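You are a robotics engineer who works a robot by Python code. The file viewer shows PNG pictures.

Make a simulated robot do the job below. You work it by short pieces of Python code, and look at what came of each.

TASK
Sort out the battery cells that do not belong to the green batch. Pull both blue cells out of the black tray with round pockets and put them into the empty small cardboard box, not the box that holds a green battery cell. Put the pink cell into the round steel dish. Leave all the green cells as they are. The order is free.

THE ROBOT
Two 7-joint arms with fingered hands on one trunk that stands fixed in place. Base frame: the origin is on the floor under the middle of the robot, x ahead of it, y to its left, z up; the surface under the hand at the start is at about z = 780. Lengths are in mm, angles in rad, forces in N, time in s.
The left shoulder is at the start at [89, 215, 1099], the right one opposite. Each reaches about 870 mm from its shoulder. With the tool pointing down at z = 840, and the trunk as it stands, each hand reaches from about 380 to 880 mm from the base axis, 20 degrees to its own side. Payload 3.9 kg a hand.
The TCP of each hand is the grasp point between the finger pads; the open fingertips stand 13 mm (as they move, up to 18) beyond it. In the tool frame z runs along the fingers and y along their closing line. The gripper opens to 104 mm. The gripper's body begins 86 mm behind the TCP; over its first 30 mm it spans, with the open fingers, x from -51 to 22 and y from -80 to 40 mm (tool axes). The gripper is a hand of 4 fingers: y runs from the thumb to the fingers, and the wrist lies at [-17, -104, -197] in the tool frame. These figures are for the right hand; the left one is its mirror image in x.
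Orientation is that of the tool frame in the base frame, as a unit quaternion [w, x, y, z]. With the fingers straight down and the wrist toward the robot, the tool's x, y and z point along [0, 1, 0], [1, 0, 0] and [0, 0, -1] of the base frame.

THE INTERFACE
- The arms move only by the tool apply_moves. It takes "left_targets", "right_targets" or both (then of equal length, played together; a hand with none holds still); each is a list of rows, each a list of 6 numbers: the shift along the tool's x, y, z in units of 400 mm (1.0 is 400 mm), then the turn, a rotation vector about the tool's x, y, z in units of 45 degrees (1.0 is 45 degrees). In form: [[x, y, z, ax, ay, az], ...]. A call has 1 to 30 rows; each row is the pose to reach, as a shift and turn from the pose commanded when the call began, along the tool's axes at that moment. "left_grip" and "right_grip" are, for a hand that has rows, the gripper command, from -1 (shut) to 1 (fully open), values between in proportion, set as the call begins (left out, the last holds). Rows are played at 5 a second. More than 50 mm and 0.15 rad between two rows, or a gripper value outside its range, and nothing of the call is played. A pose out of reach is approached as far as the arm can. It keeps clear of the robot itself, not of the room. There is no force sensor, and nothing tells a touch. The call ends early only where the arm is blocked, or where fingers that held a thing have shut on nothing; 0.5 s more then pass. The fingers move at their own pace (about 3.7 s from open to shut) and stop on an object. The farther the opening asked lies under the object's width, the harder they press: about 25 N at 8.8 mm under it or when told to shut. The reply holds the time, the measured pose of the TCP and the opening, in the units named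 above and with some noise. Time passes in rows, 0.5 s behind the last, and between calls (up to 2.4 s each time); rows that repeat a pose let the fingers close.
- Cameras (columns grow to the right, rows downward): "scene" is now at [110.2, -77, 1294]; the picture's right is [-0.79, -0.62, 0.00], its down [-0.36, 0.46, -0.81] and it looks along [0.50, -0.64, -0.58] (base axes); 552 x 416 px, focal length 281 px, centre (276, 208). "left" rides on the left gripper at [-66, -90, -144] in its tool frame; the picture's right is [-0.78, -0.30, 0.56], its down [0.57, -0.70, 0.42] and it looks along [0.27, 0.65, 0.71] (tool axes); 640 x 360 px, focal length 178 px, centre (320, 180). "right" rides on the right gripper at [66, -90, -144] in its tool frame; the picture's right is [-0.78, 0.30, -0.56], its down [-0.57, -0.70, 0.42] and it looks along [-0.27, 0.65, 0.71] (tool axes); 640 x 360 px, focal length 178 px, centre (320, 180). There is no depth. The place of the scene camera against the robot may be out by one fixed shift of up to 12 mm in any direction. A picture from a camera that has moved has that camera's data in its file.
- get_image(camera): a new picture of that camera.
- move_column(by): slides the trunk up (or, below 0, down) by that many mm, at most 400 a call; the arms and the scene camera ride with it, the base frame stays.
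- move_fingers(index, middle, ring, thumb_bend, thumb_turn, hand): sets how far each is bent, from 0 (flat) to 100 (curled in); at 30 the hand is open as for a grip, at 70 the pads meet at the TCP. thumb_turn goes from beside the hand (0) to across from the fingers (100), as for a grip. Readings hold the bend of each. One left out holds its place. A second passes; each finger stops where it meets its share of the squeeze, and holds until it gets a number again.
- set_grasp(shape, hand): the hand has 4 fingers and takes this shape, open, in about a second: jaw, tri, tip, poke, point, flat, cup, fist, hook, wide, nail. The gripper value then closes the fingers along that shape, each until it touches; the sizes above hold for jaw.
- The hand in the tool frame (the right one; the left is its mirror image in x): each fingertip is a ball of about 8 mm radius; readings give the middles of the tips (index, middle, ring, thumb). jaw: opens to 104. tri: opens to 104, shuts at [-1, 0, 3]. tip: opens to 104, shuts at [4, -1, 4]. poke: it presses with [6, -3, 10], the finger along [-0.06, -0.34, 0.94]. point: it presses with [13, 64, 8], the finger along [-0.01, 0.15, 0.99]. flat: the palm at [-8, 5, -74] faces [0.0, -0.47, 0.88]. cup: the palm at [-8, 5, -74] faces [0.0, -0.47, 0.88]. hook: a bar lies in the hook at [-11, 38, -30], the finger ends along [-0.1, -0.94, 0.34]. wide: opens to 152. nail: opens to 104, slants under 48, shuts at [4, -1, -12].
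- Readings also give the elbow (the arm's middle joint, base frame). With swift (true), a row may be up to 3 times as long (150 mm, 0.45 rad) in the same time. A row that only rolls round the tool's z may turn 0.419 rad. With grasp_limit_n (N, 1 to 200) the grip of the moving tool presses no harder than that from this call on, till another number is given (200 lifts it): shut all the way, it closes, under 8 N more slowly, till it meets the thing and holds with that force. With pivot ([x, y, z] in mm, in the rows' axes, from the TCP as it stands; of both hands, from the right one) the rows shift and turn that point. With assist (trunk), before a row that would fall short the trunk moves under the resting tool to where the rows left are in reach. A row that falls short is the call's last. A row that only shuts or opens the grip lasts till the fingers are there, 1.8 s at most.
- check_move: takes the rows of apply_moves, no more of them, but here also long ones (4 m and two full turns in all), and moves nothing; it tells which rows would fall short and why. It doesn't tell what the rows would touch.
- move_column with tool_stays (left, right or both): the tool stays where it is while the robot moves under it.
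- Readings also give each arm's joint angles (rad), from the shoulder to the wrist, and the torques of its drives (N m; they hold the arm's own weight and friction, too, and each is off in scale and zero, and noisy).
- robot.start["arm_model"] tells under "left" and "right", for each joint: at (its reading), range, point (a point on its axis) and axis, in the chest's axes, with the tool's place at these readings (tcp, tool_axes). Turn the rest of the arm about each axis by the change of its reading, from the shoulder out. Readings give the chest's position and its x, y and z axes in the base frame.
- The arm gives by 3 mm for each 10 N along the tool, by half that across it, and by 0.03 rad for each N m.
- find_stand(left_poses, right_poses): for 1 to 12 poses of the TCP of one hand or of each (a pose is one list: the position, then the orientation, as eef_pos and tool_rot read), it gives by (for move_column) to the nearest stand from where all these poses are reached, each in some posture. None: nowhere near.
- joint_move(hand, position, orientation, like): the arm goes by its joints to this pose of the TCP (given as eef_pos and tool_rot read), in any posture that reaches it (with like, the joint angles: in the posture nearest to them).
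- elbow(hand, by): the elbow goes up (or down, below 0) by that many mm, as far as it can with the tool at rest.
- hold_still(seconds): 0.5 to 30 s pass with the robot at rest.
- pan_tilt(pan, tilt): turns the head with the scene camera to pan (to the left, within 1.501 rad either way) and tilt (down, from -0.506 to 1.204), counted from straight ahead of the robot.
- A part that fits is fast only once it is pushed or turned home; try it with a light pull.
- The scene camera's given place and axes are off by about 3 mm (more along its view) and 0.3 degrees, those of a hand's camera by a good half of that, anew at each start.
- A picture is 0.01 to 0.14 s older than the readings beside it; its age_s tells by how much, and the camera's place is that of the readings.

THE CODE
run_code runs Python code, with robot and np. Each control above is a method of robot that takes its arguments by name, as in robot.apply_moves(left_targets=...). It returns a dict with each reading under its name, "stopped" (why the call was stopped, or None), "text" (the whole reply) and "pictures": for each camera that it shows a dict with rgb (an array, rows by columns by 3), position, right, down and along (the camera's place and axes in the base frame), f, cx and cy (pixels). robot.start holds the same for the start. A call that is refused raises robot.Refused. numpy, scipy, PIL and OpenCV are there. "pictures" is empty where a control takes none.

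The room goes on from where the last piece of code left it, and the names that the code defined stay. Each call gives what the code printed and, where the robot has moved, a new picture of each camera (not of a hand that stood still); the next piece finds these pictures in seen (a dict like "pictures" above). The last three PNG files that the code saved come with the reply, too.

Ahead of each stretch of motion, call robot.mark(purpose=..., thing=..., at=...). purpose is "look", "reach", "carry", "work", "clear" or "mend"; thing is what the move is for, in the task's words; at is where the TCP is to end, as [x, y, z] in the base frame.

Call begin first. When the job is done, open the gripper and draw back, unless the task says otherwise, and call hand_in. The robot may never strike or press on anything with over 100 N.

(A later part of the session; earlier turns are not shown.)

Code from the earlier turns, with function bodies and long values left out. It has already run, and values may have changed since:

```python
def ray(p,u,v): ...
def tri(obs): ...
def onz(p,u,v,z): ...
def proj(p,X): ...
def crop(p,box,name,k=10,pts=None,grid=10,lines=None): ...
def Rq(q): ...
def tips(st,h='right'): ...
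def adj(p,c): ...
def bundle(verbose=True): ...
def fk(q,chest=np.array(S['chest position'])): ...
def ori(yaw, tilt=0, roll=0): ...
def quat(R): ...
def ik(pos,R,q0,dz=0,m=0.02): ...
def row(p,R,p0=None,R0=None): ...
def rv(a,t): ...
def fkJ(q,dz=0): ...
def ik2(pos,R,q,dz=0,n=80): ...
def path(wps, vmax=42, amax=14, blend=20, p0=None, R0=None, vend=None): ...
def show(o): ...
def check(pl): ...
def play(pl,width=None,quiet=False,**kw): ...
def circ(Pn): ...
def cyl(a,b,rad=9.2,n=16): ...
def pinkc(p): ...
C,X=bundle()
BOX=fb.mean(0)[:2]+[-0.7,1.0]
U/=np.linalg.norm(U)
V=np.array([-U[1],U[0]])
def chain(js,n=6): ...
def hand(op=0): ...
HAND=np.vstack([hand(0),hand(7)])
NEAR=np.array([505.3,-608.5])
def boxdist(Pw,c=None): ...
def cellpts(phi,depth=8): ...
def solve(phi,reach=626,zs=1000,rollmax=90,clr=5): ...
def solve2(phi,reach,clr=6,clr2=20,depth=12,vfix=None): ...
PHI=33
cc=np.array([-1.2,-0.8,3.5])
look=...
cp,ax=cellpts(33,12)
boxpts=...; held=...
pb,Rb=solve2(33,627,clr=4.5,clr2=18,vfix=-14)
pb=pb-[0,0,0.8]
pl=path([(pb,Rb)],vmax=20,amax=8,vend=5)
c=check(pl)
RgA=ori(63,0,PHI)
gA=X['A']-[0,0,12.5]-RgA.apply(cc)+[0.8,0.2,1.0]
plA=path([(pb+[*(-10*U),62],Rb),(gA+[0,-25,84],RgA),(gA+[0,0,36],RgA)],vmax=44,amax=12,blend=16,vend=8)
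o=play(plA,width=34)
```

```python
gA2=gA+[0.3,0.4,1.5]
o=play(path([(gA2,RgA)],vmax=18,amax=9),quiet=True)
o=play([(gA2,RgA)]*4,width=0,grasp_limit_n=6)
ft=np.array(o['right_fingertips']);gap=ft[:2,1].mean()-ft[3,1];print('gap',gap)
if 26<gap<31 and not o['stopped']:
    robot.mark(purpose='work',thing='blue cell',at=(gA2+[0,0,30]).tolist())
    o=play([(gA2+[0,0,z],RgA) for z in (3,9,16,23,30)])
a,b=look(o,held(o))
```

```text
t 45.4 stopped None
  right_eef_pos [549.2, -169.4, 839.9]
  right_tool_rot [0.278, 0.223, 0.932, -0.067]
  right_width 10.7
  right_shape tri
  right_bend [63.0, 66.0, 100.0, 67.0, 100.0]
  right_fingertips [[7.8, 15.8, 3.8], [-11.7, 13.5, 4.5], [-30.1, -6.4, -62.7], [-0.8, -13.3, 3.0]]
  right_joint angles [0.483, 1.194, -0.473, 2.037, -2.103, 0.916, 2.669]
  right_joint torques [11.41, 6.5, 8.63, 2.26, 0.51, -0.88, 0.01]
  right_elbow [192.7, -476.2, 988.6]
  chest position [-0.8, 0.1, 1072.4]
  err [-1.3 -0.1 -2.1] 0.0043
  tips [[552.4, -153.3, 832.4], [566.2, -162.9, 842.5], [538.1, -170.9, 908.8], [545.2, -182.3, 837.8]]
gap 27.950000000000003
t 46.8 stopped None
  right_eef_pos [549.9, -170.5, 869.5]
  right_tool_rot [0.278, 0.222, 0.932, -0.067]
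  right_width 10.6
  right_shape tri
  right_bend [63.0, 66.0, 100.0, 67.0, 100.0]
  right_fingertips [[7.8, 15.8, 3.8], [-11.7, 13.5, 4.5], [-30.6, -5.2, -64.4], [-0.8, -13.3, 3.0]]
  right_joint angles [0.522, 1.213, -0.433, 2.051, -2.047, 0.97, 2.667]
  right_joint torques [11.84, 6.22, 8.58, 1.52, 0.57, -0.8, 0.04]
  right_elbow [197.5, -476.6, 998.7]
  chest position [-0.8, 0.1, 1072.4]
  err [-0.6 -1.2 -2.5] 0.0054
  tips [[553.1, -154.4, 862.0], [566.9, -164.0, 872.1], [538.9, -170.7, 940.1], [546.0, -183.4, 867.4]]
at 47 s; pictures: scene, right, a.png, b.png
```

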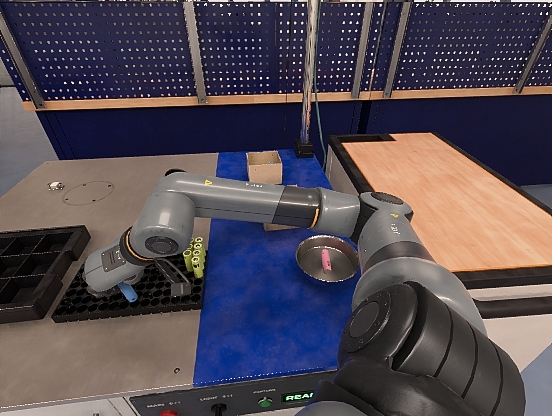

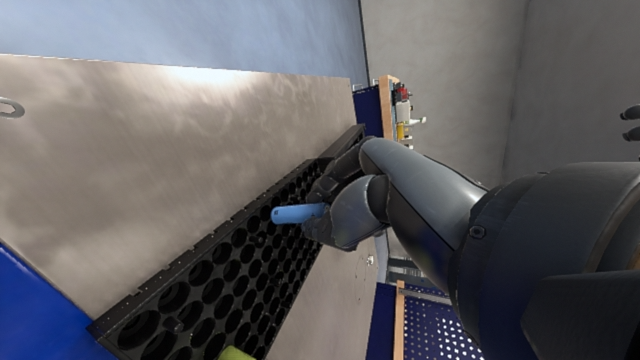

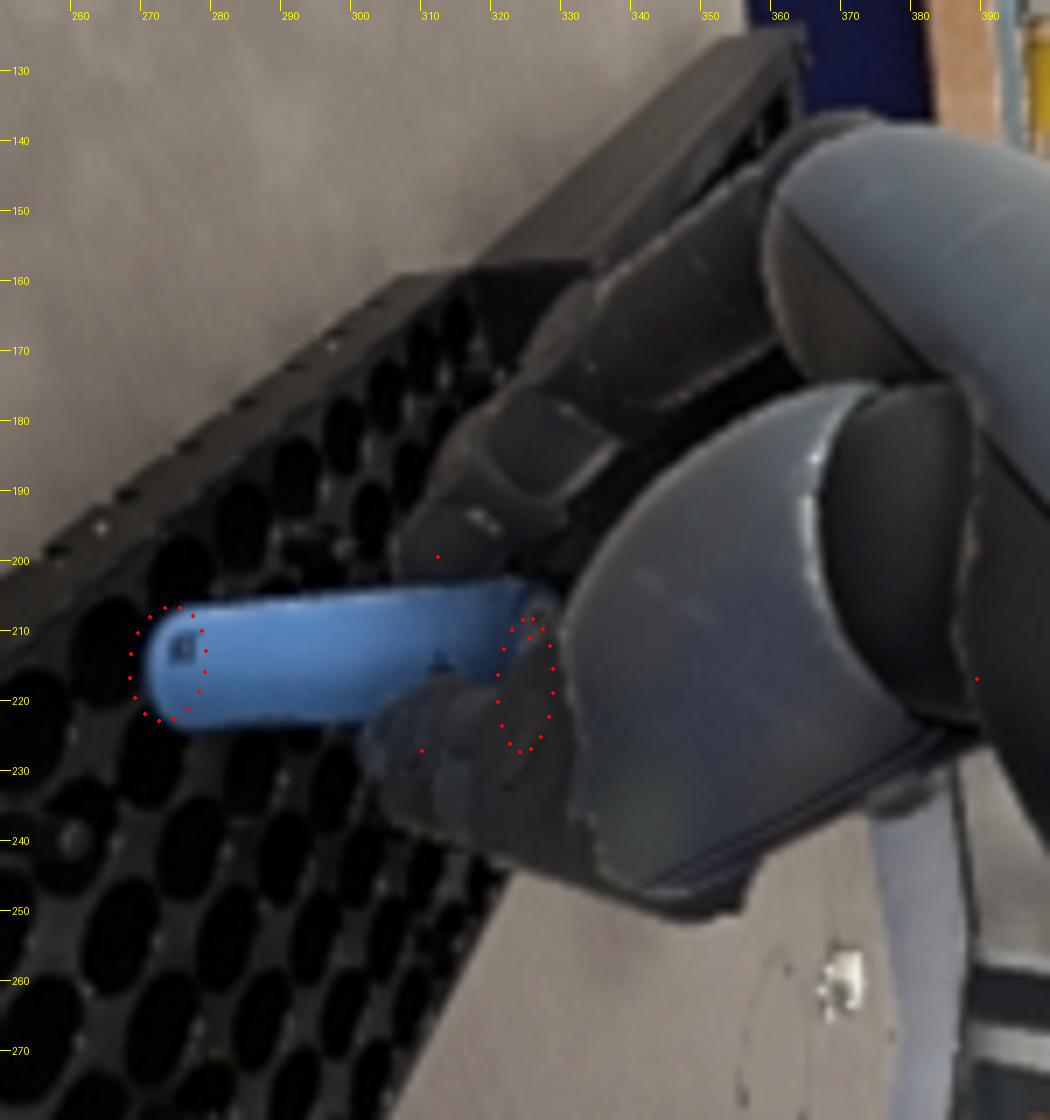

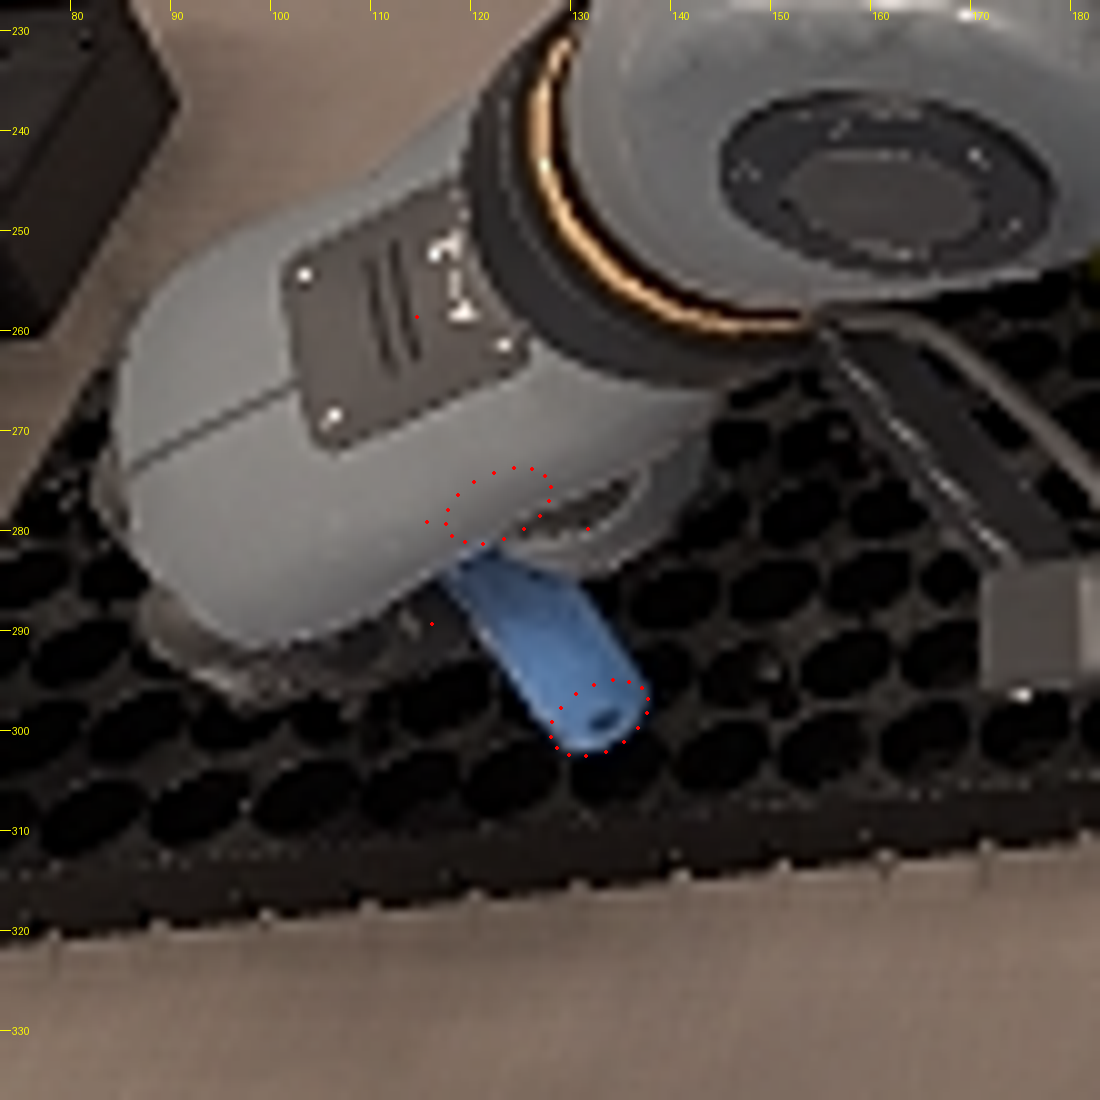

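```python
pb2,Rb2=solve2(33,627,clr=4.5,clr2=18,vfix=6)
pb2=pb2-[0,0,0.8]
ab=pb2+[*(-2*U),68]
pl=path([(np.array([553,-190,946]),RgA),(ab+[*(-12*U),15],Rb2),(ab,Rb2)],vmax=36,amax=10,blend=14,vend=6)
c=check(pl);check(pl+[(pb2,Rb2)])
print([np.round((p+R.apply(cp))[-1]).tolist() for p,R in pl])
if 'every row' in c['text']:
    robot.mark(purpose='carry',thing='blue cell',at=pb2.tolist())
    o=play(pl)
    a,b=look(o,boxpts(BOX)+held(o),rb=(190,120,380,290))
```

```text
33 627 [-23.   6.   7.  24.  -5.  55.] bottom 814 com 848 tilt 22 -0.0
23 rows: every row is in reach
right fingertips at the last pose, as now bent (base frame): [[701.0, -735.0, 925.0], [704.0, -746.0, 941.0], [673.0, -710.0, 996.0], [677.0, -750.0, 934.0]]
24 rows: every row is in reach
right fingertips at the last pose, as now bent (base frame): [[703.0, -736.0, 857.0], [705.0, -747.0, 873.0], [675.0, -712.0, 928.0], [678.0, -752.0, 866.0]]
[[553.0, -174.0, 823.0], [554.0, -178.0, 839.0], [554.0, -185.0, 865.0], [558.0, -202.0, 889.0], [566.0, -236.0, 891.0], [574.0, -272.0, 892.0], [583.0, -307.0, 892.0], [591.0, -343.0, 892.0], [600.0, -379.0, 893.0], [608.0, -414.0, 893.0], [616.0, -450.0, 894.0], [624.0, -485.0, 895.0], [632.0, -521.0, 895.0], [641.0, -557.0, 896.0], [648.0, -592.0, 896.0], [656.0, -628.0, 897.0], [664.0, -664.0, 898.0], [672.0, -697.0, 898.0], [678.0, -725.0, 899.0], [683.0, -746.0, 898.0], [688.0, -758.0, 893.0], [692.0, -764.0, 887.0], [694.0, -766.0, 885.0]]
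t 52.6 stopped None
  right_eef_pos [686.1, -743.3, 936.6]
  right_tool_rot [0.37, 0.463, 0.755, -0.279]
  right_width 11.1
  right_shape tri
  right_bend [64.0, 67.0, 100.0, 67.0, 100.0]
  right_fingertips [[7.8, 15.8, 3.8], [-10.8, 11.8, 3.1], [-30.6, -5.2, -64.4], [-0.8, -13.3, 3.0]]
  right_joint angles [0.867, 1.157, -0.241, 0.433, -1.82, 0.639, 1.471]
  right_joint torques [15.1, 12.55, 4.43, 5.52, 1.07, -0.97, 0.02]
  right_elbow [255.2, -456.1, 1044.3]
  chest position [0.5, 0.2, 1070.4]
  err [-2.3 -0.7  2.2] 0.003
  tips [[699.2, -735.8, 926.8], [700.9, -746.1, 942.7], [671.1, -711.3, 998.8], [675.2, -751.5, 936.6]]
at 53 s; pictures: scene, right, a.png, b.png
```

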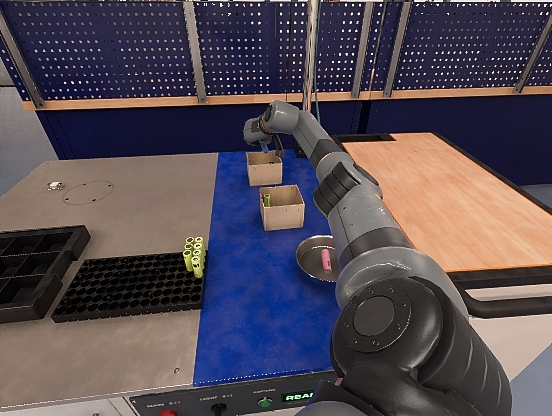

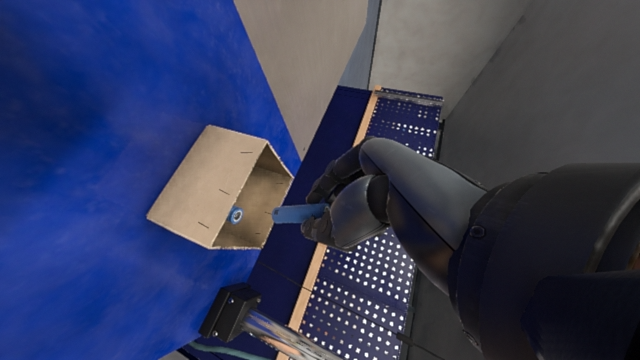

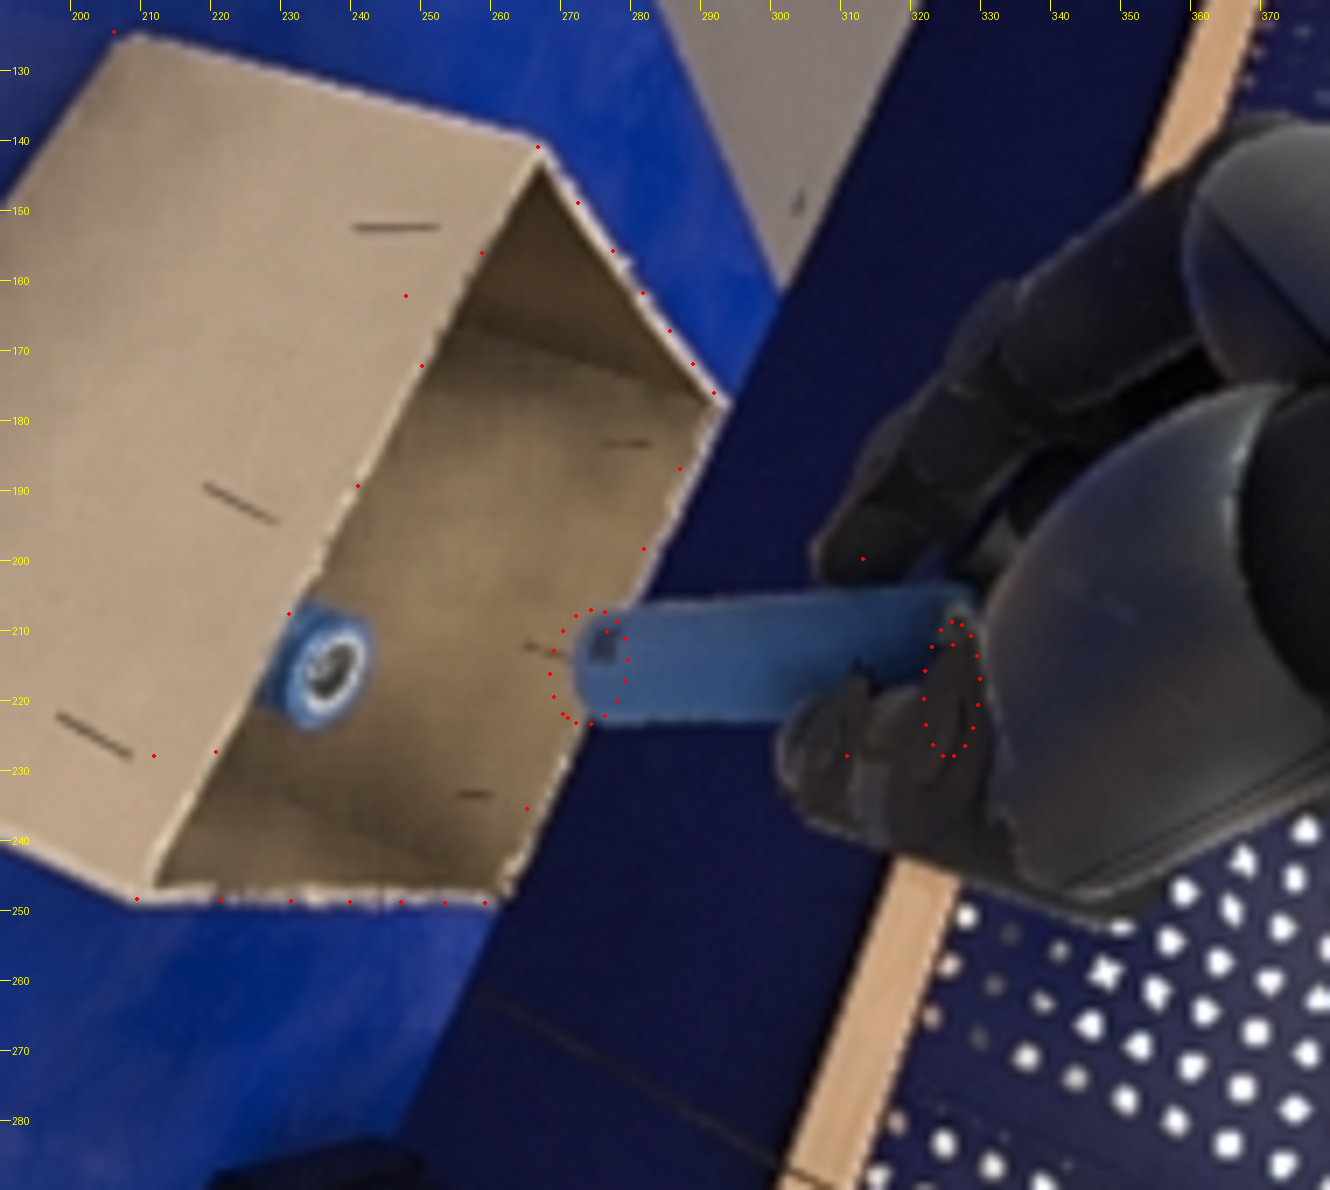

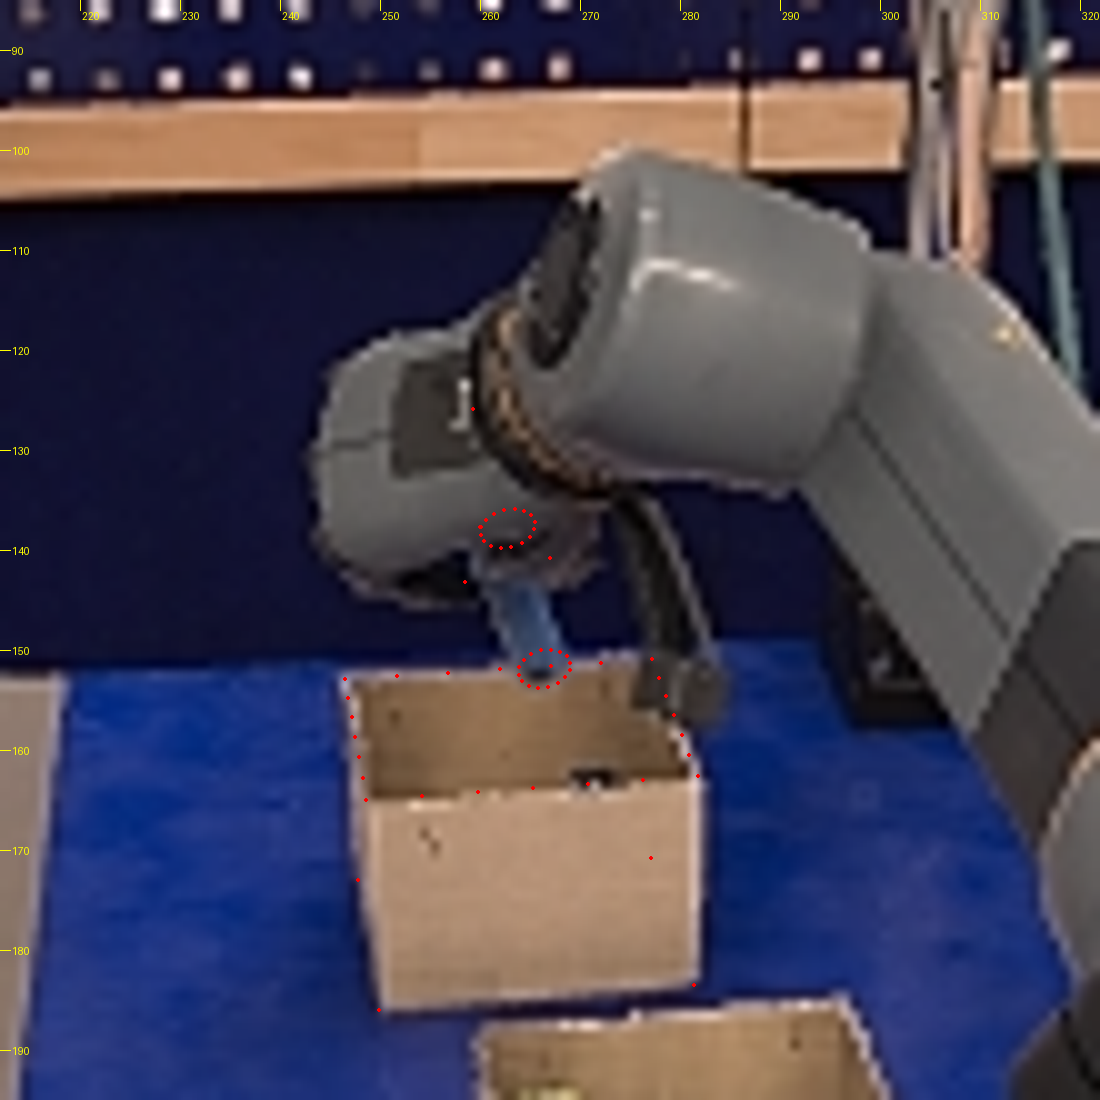

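```python
def uv(p): return np.round([(np.array(p)[:2]-BOX)@U,(np.array(p)[:2]-BOX)@V,p[2]],1)
for z in (845,848,851,855): print(z,uv(onz(a,237.3,215.7,z)),proj(b,onz(a,237.3,215.7,z)))
F=onz(a,237.3,215.7,849)
def dcell(Pw): return np.hypot(np.maximum(np.linalg.norm(Pw[:,:2]-F[:2],axis=1)-9.2,0),np.maximum(Pw[:,2]-850,0))
for v in (6,10,13,16,20):
    p,R=solve2(33,627,clr=4.5,clr2=18,vfix=v)
    h=p+R.apply(HAND[:,:3]);w=p+R.apply(cp)
    print('   cell',uv(w[0]),uv(w[-1]),'gap cell',round(dcell(w).min()-9.2,1),'gap hand',round((dcell(h)-HAND[:,3]).min(),1))
```

```text
845 [ -6.8 -25.3 845. ] [270.9374682  162.57800427]
848 [-11.4 -25.  848. ] [271.04429955 162.3920419 ]
851 [-16.  -24.9 851. ] [271.19206264 162.20197891]
855 [-22.  -24.6 855. ] [271.3635095  161.94069859]
33 627 [-23.   6.   7.  24.  -5.  55.] bottom 814 com 848 tilt 22 -0.0
   cell [-23.5   6.  877.6] [ -2.9  -7.9 817.6] gap cell 1.4 gap hand 10.8
33 627 [-22.  10.   8.  22.  -2.  54.] bottom 815 com 848 tilt 21 -0.0
   cell [-22.5   9.5 878.9] [ -2.4  -1.8 818.1] gap cell 7.0 gap hand 11.8
33 627 [-20.  13.  10.  20.   1.  53.] bottom 816 com 849 tilt 20 -0.0
   cell [-21.3  12.1 879.9] [ -1.5   2.7 818.7] gap cell 11.4 gap hand 13.0
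33 627 [-19.  16.  11.  17.   3.  51.] bottom 816 com 850 tilt 19 -0.0
   cell [-19.9  14.6 880.9] [ -0.5   7.3 819.3] gap cell 16.1 gap hand 14.5
33 627 [-17.  20.  12.  14.   7.  50.] bottom 817 com 851 tilt 18 -0.0
   cell [-18.5  18.  882.1] [  1.   13.7 820.3] gap cell 22.4 gap hand 16.8
at 53 s; pictures: none, as the robot has not moved
```

```python
pb2,Rb2=solve2(33,627,clr=4.5,clr2=18,vfix=16)
pb2=pb2+[1.3,1.0,-1.2]
pl=path([(pb2+[0,0,42],Rb2),(pb2,Rb2)],vmax=20,amax=8,vend=5,blend=8)
c=check(pl)
if 'every row' in c['text']:
    robot.mark(purpose='carry',thing='blue cell',at=pb2.tolist())
    o=play(pl)
    h=np.array(o['right_eef_pos'])+Rq(o['right_tool_rot']).apply(HAND[:,:3]);d=boxdist(h)-HAND[:,3];i=np.argsort(d)[:4];print(np.round(d[i],1))
    a,b=look(o,boxpts(BOX)+held(o),rb=(230,110,410,300))
```

```text
33 627 [-19.  16.  11.  17.   3.  51.] bottom 816 com 850 tilt 19 -0.0
9 rows: every row is in reach
right fingertips at the last pose, as now bent (base frame): [[715.0, -731.0, 862.0], [714.0, -743.0, 877.0], [683.0, -710.0, 933.0], [688.0, -744.0, 867.0]]
t 54.7 stopped None
  right_eef_pos [700.8, -737.9, 871.6]
  right_tool_rot [0.363, 0.543, 0.718, -0.239]
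  right_width 10.8
  right_shape tri
  right_bend [64.0, 67.0, 100.0, 67.0, 100.0]
  right_fingertips [[7.8, 15.8, 3.8], [-11.1, 12.1, 4.2], [-30.6, -5.2, -64.4], [1.3, -13.7, 3.2]]
  right_joint angles [0.869, 1.031, -0.215, 0.291, -1.787, 0.454, 1.529]
  right_joint torques [15.35, 13.36, 3.25, 6.01, 0.97, -1.01, 0.06]
  right_elbow [270.0, -434.9, 1020.9]
  chest position [0.7, 0.2, 1070.4]
  err [0.1 0.2 2.2] 0.0066
  tips [[715.7, -731.3, 863.9], [715.1, -744.2, 878.3], [683.4, -710.5, 935.3], [688.4, -743.5, 867.9]]
[3.9 3.9 4.1 4.8]
at 55 s; pictures: scene, right, a.png, b.png
```

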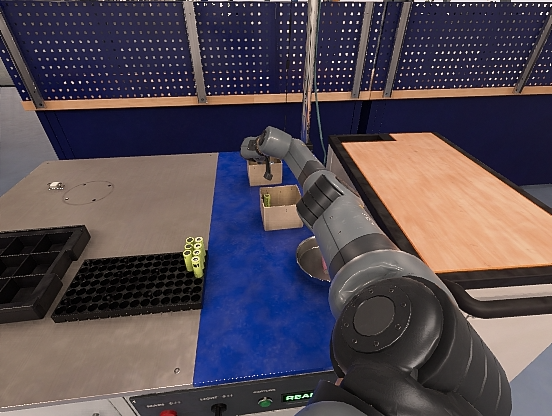

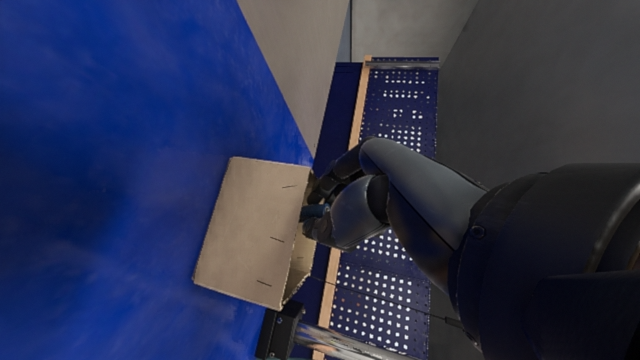

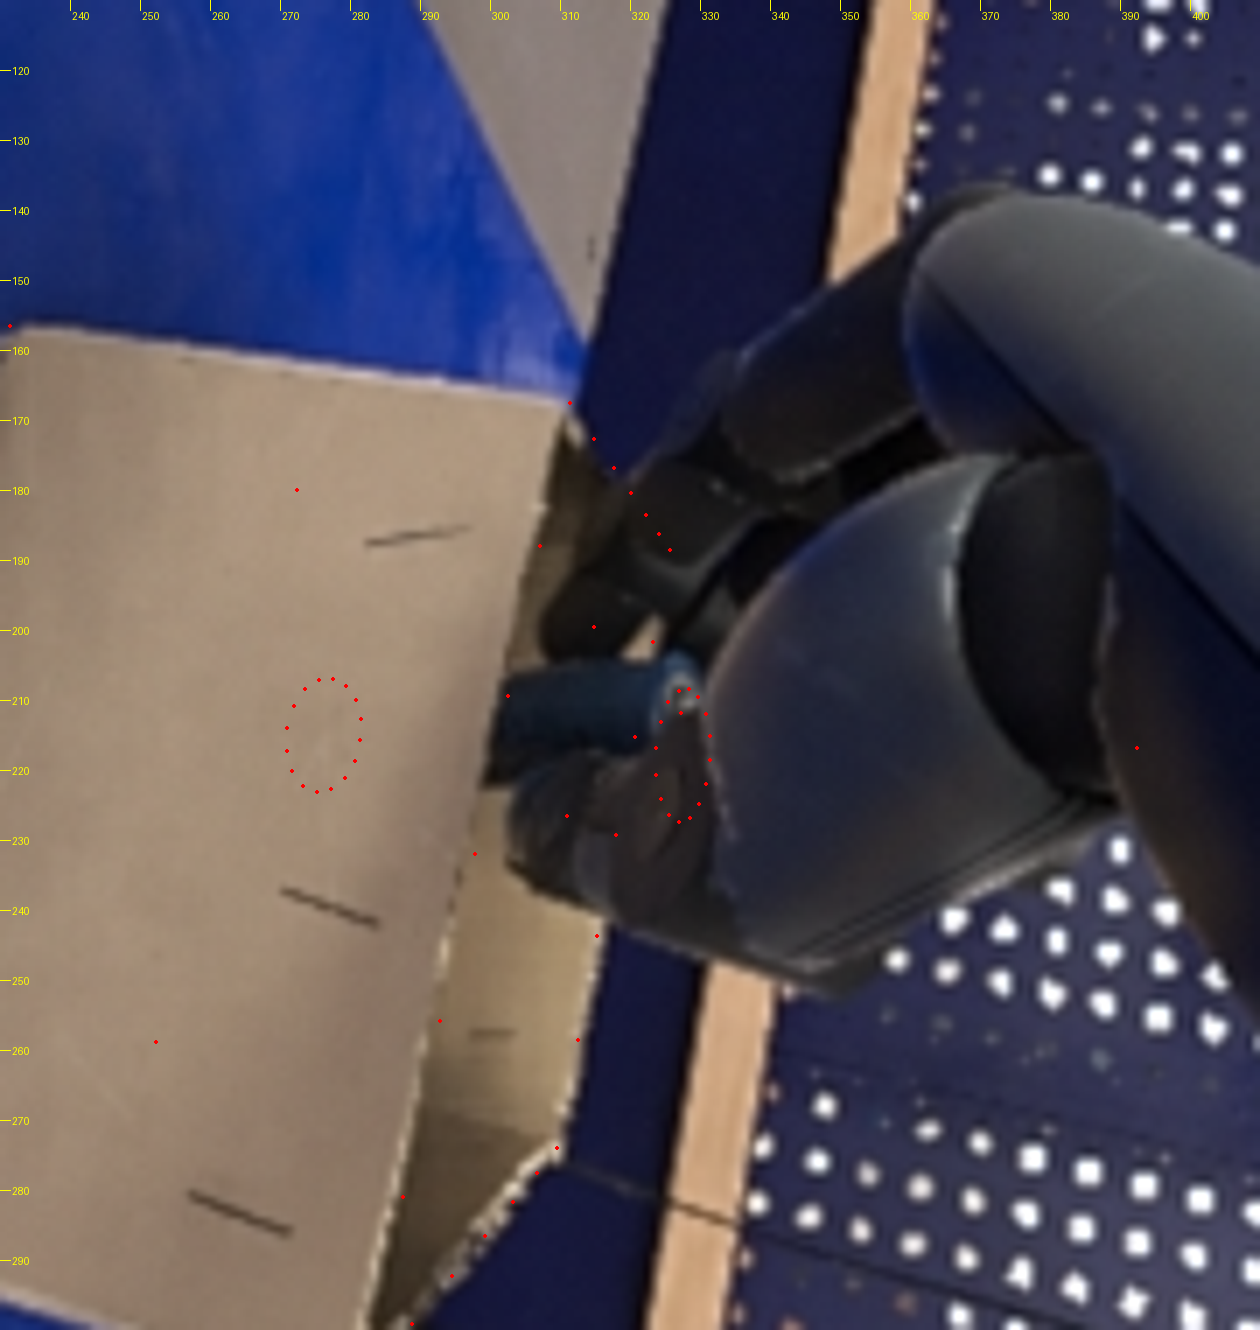

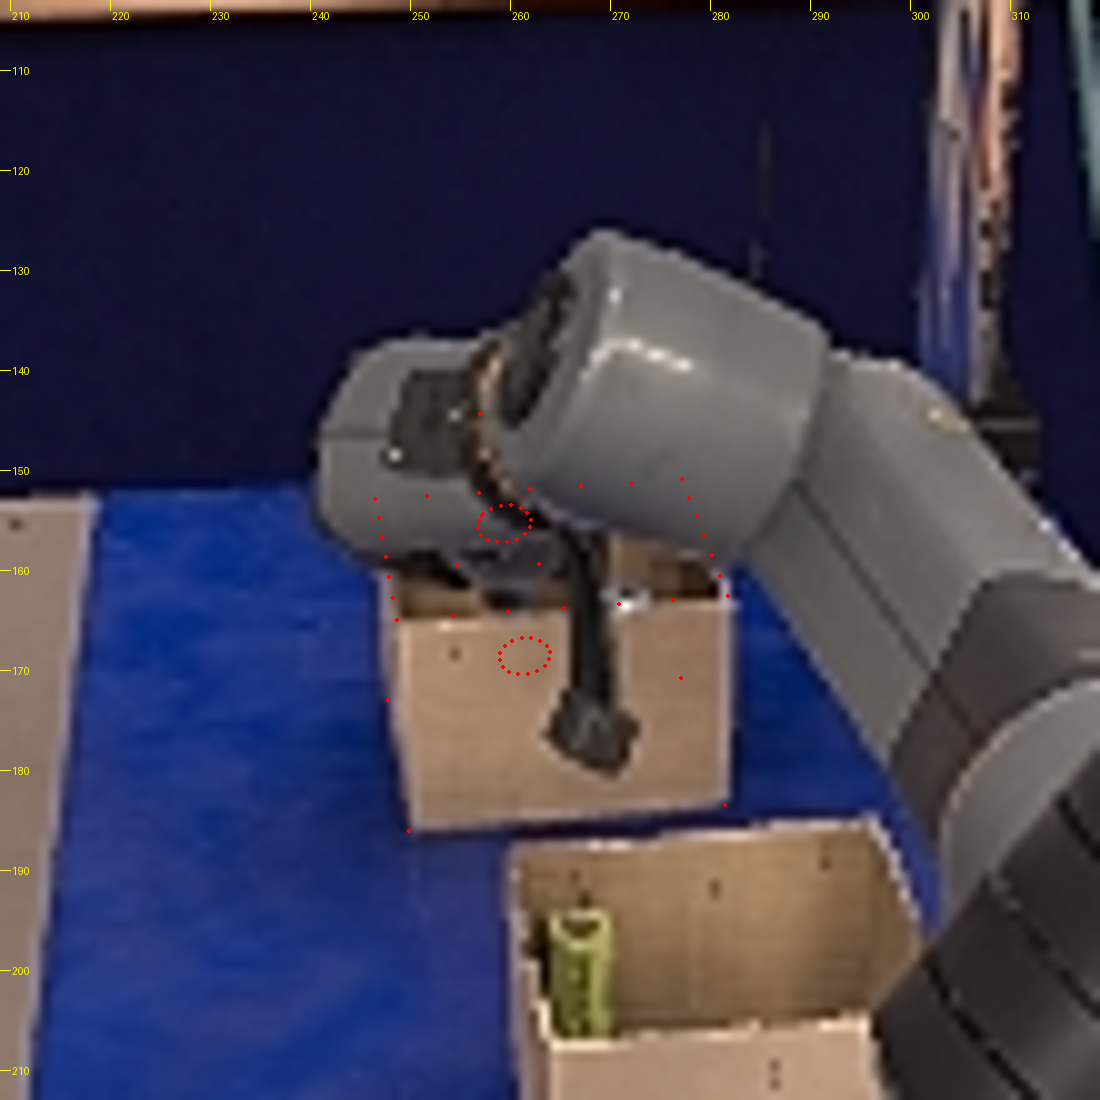

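```python
endp=np.array([*(pb2[:2]-65*U),1060]);Re=ori(17,3,38)
robot.mark(purpose='clear',thing='blue cell',at=endp.tolist())
o=play([(pb2,Rb2)],width=27)
pl=path([(pb2+[*(-8*U),55],Rb2),(endp,Re)],vmax=36,amax=14,blend=12,vend=8)
c=check(pl)
# clearance while the fingers open (14 mm/s a side) and the arm lags 0.25 s
for i,(p,R) in enumerate([(pb2,Rb2)]+pl[:4]):
    hh=hand(7+14*(0.25+0.2*i));h=p+[0,0,2]+R.apply(hh[:,:3]);print(i,round((boxdist(h)-hh[:,3]).min(),1))
if 'every row' in c['text']:
    o=play(pl,width=104)
    a,b=look(o,[],sb=(230,135,370,290),rb=(120,140,290,300))
```

```text
t 56.4 stopped None
  right_eef_pos [699.6, -738.4, 870.6]
  right_tool_rot [0.363, 0.544, 0.718, -0.239]
  right_width 26.3
  right_shape tri
  right_bend [60.0, 60.0, 95.0, 61.0, 100.0]
  right_fingertips [[9.6, 21.0, 4.2], [-11.1, 21.5, 3.9], [-29.8, -6.5, -54.1], [-0.1, -23.0, 2.9]]
  right_joint angles [0.873, 1.031, -0.213, 0.286, -1.785, 0.452, 1.524]
  right_joint torques [15.34, 12.28, 3.05, 5.66, 0.91, -0.84, 0.06]
  right_elbow [271.7, -435.1, 1020.9]
  chest position [0.6, 0.3, 1070.4]
  err [-1.1 -0.3  1.2] 0.0053
  tips [[719.3, -729.5, 861.6], [722.7, -741.7, 878.0], [683.6, -718.5, 927.2], [678.4, -747.4, 867.7]]
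9 rows: every row is in reach
right fingertips at the last pose, as now bent (base frame): [[671.0, -683.0, 1053.0], [675.0, -698.0, 1065.0], [640.0, -687.0, 1121.0], [631.0, -702.0, 1057.0]]
0 2.4
1 8.2
2 26.4
3 58.5
4 90.1
t 58.6 stopped None
  right_eef_pos [652.5, -693.5, 1060.2]
  right_tool_rot [0.277, 0.569, 0.754, -0.176]
  right_width 103.4
  right_shape tri
  right_bend [31.0, 30.0, 95.0, 30.0, 98.0]
  right_fingertips [[11.8, 57.6, 2.9], [-11.1, 59.7, 3.6], [-29.8, -6.5, -54.1], [-1.0, -59.3, 1.0]]
  right_joint angles [1.011, 1.365, -0.332, 0.651, -1.868, 1.025, 2.023]
  right_joint torques [13.01, 11.42, 5.74, 4.04, 1.01, -0.84, 0.1]
  right_elbow [229.2, -472.5, 1099.4]
  chest position [0.7, 0.4, 1070.4]
  err [-0.4  0.6  0.2] 0.005
  tips [[705.8, -669.5, 1053.5], [712.5, -686.7, 1067.2], [640.5, -686.6, 1120.7], [596.3, -712.1, 1057.1]]
at 59 s; pictures: scene, right, a.png, b.png
```

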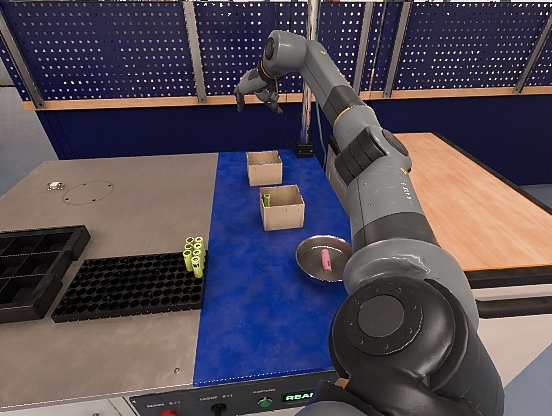

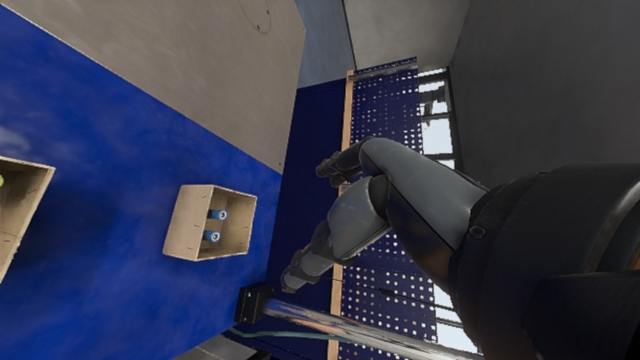

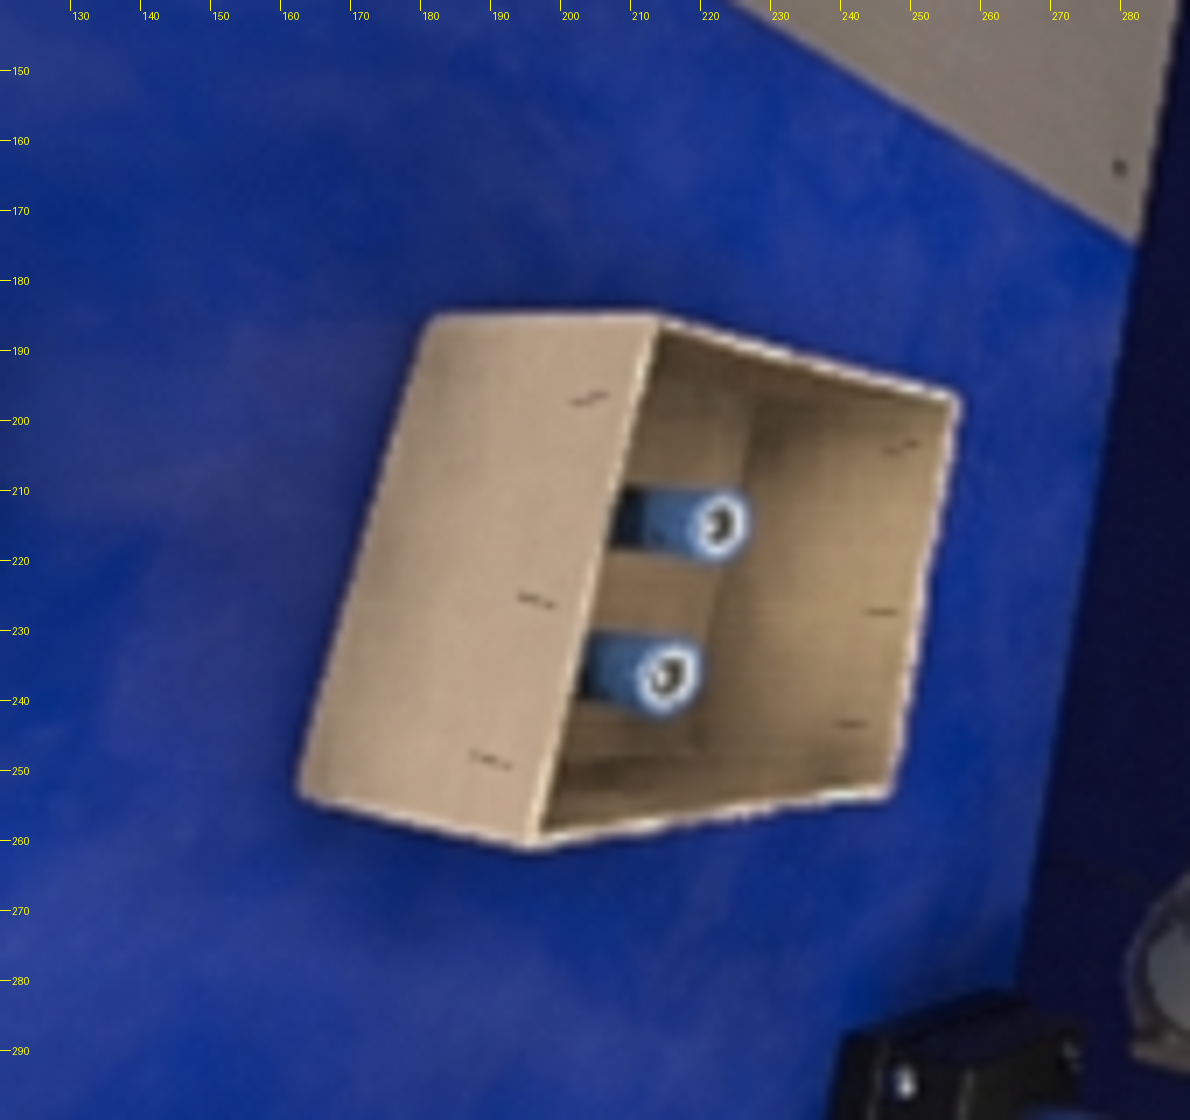

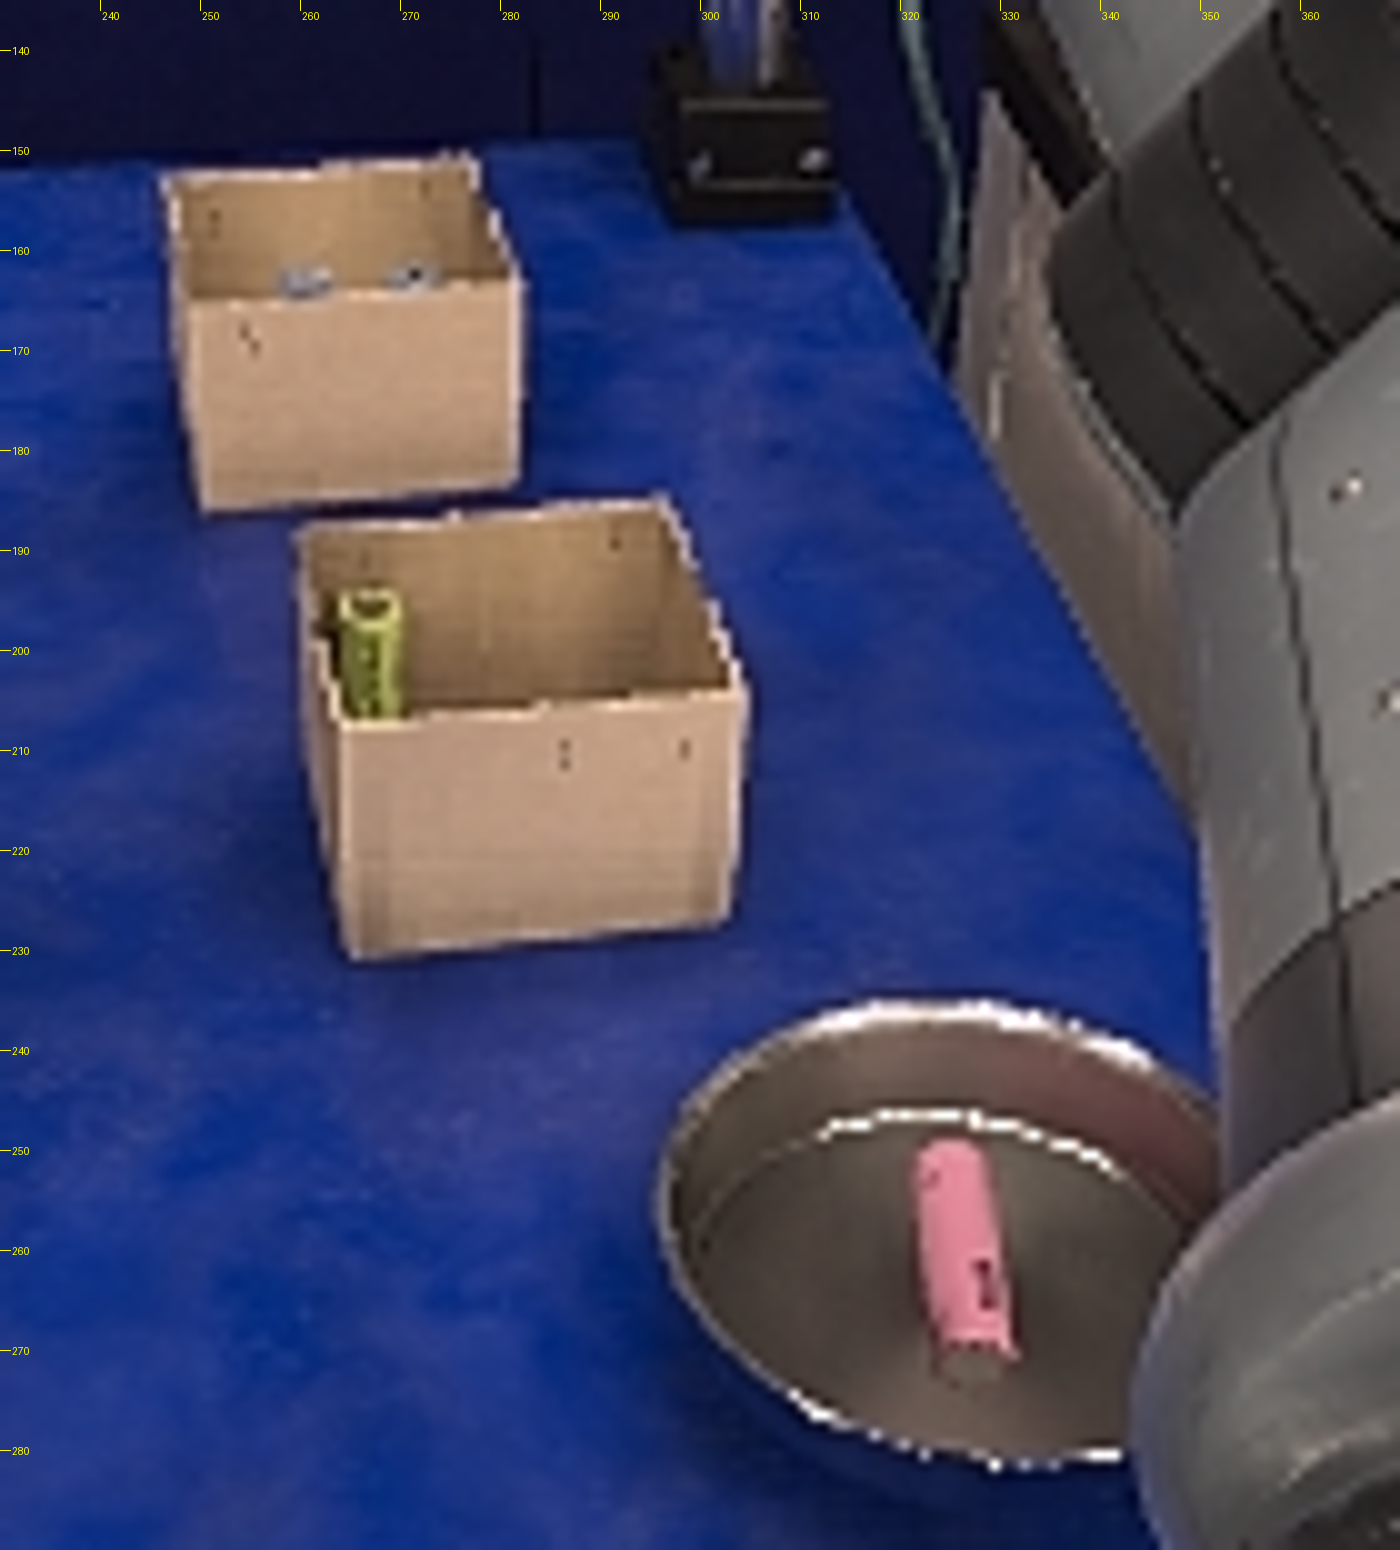

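```python
G=[X[f'g{i}'] for i in range(1,8)]+[X['gbox']]
crop(adj(robot.get_image(camera='scene')['pictures']['scene'],C[0]),(40,170,320,335),'a.png',5,pts=G,grid=0)
crop(adj(robot.get_image(camera='left')['pictures']['left'],C[2]),(370,170,590,310),'b.png',6,pts=G[:7],grid=0)
crop(robot.get_image(camera='right')['pictures']['right'],(140,165,280,280),'c.png',6,grid=0)
```

```text
at 59 s; pictures: a.png, b.png, c.png
```

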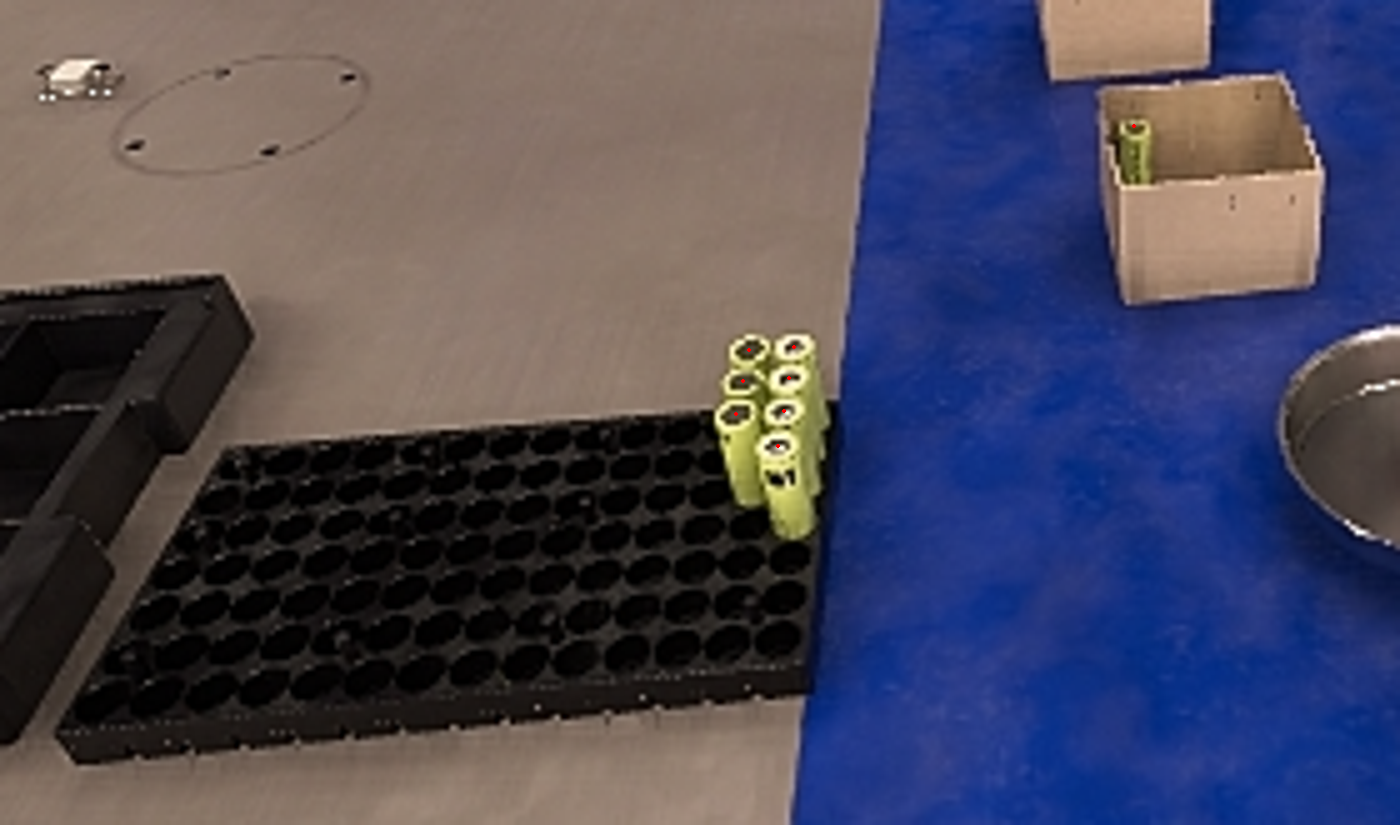

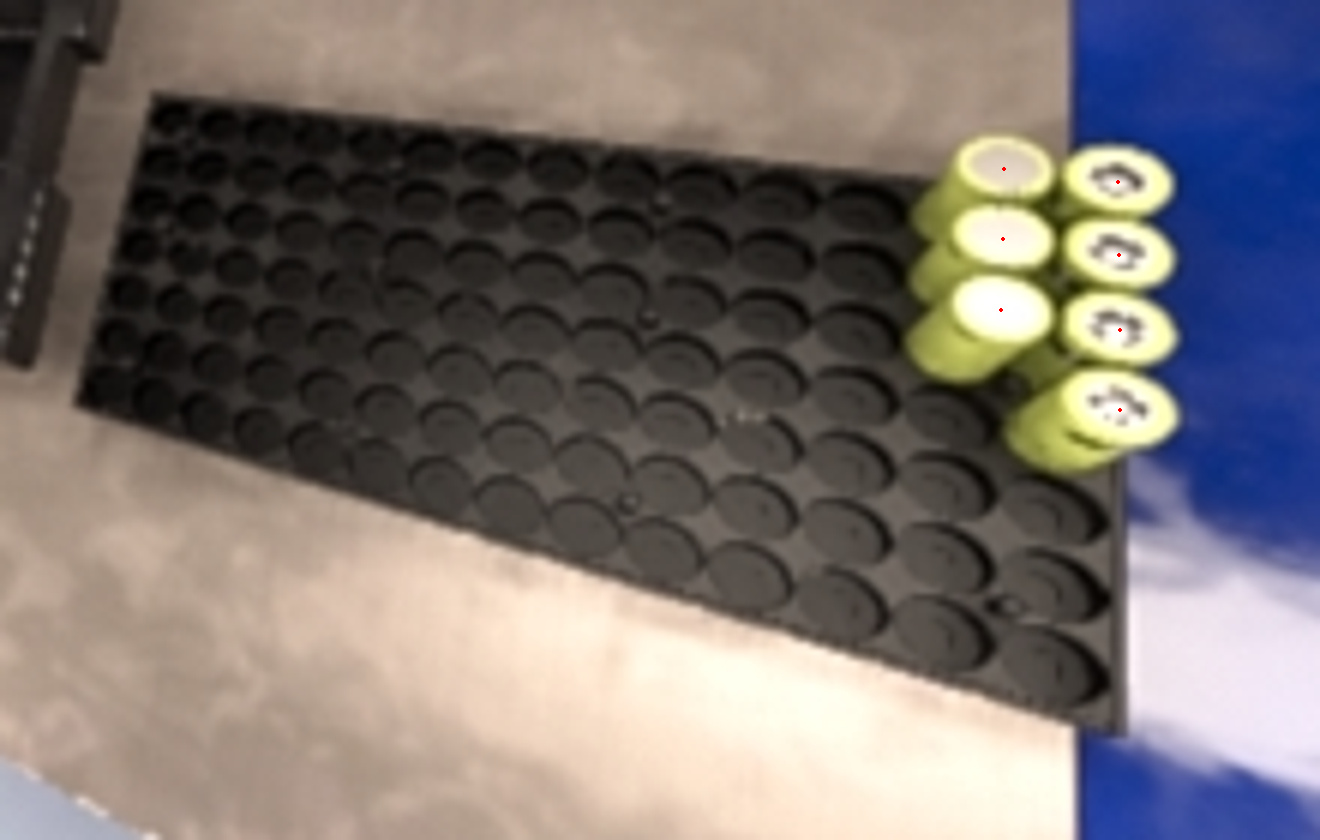

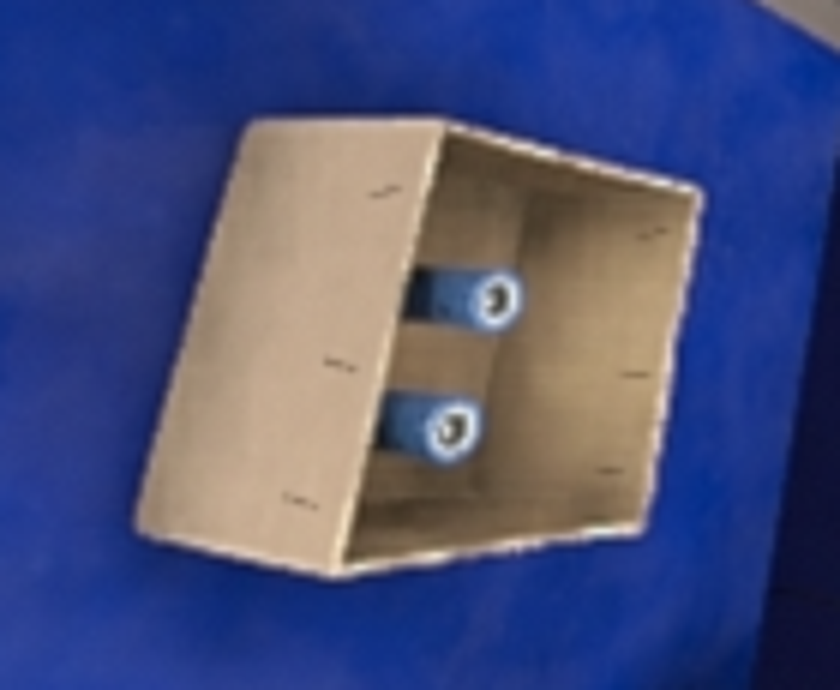

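Request:
hand_in()

```text
Handed in.
```

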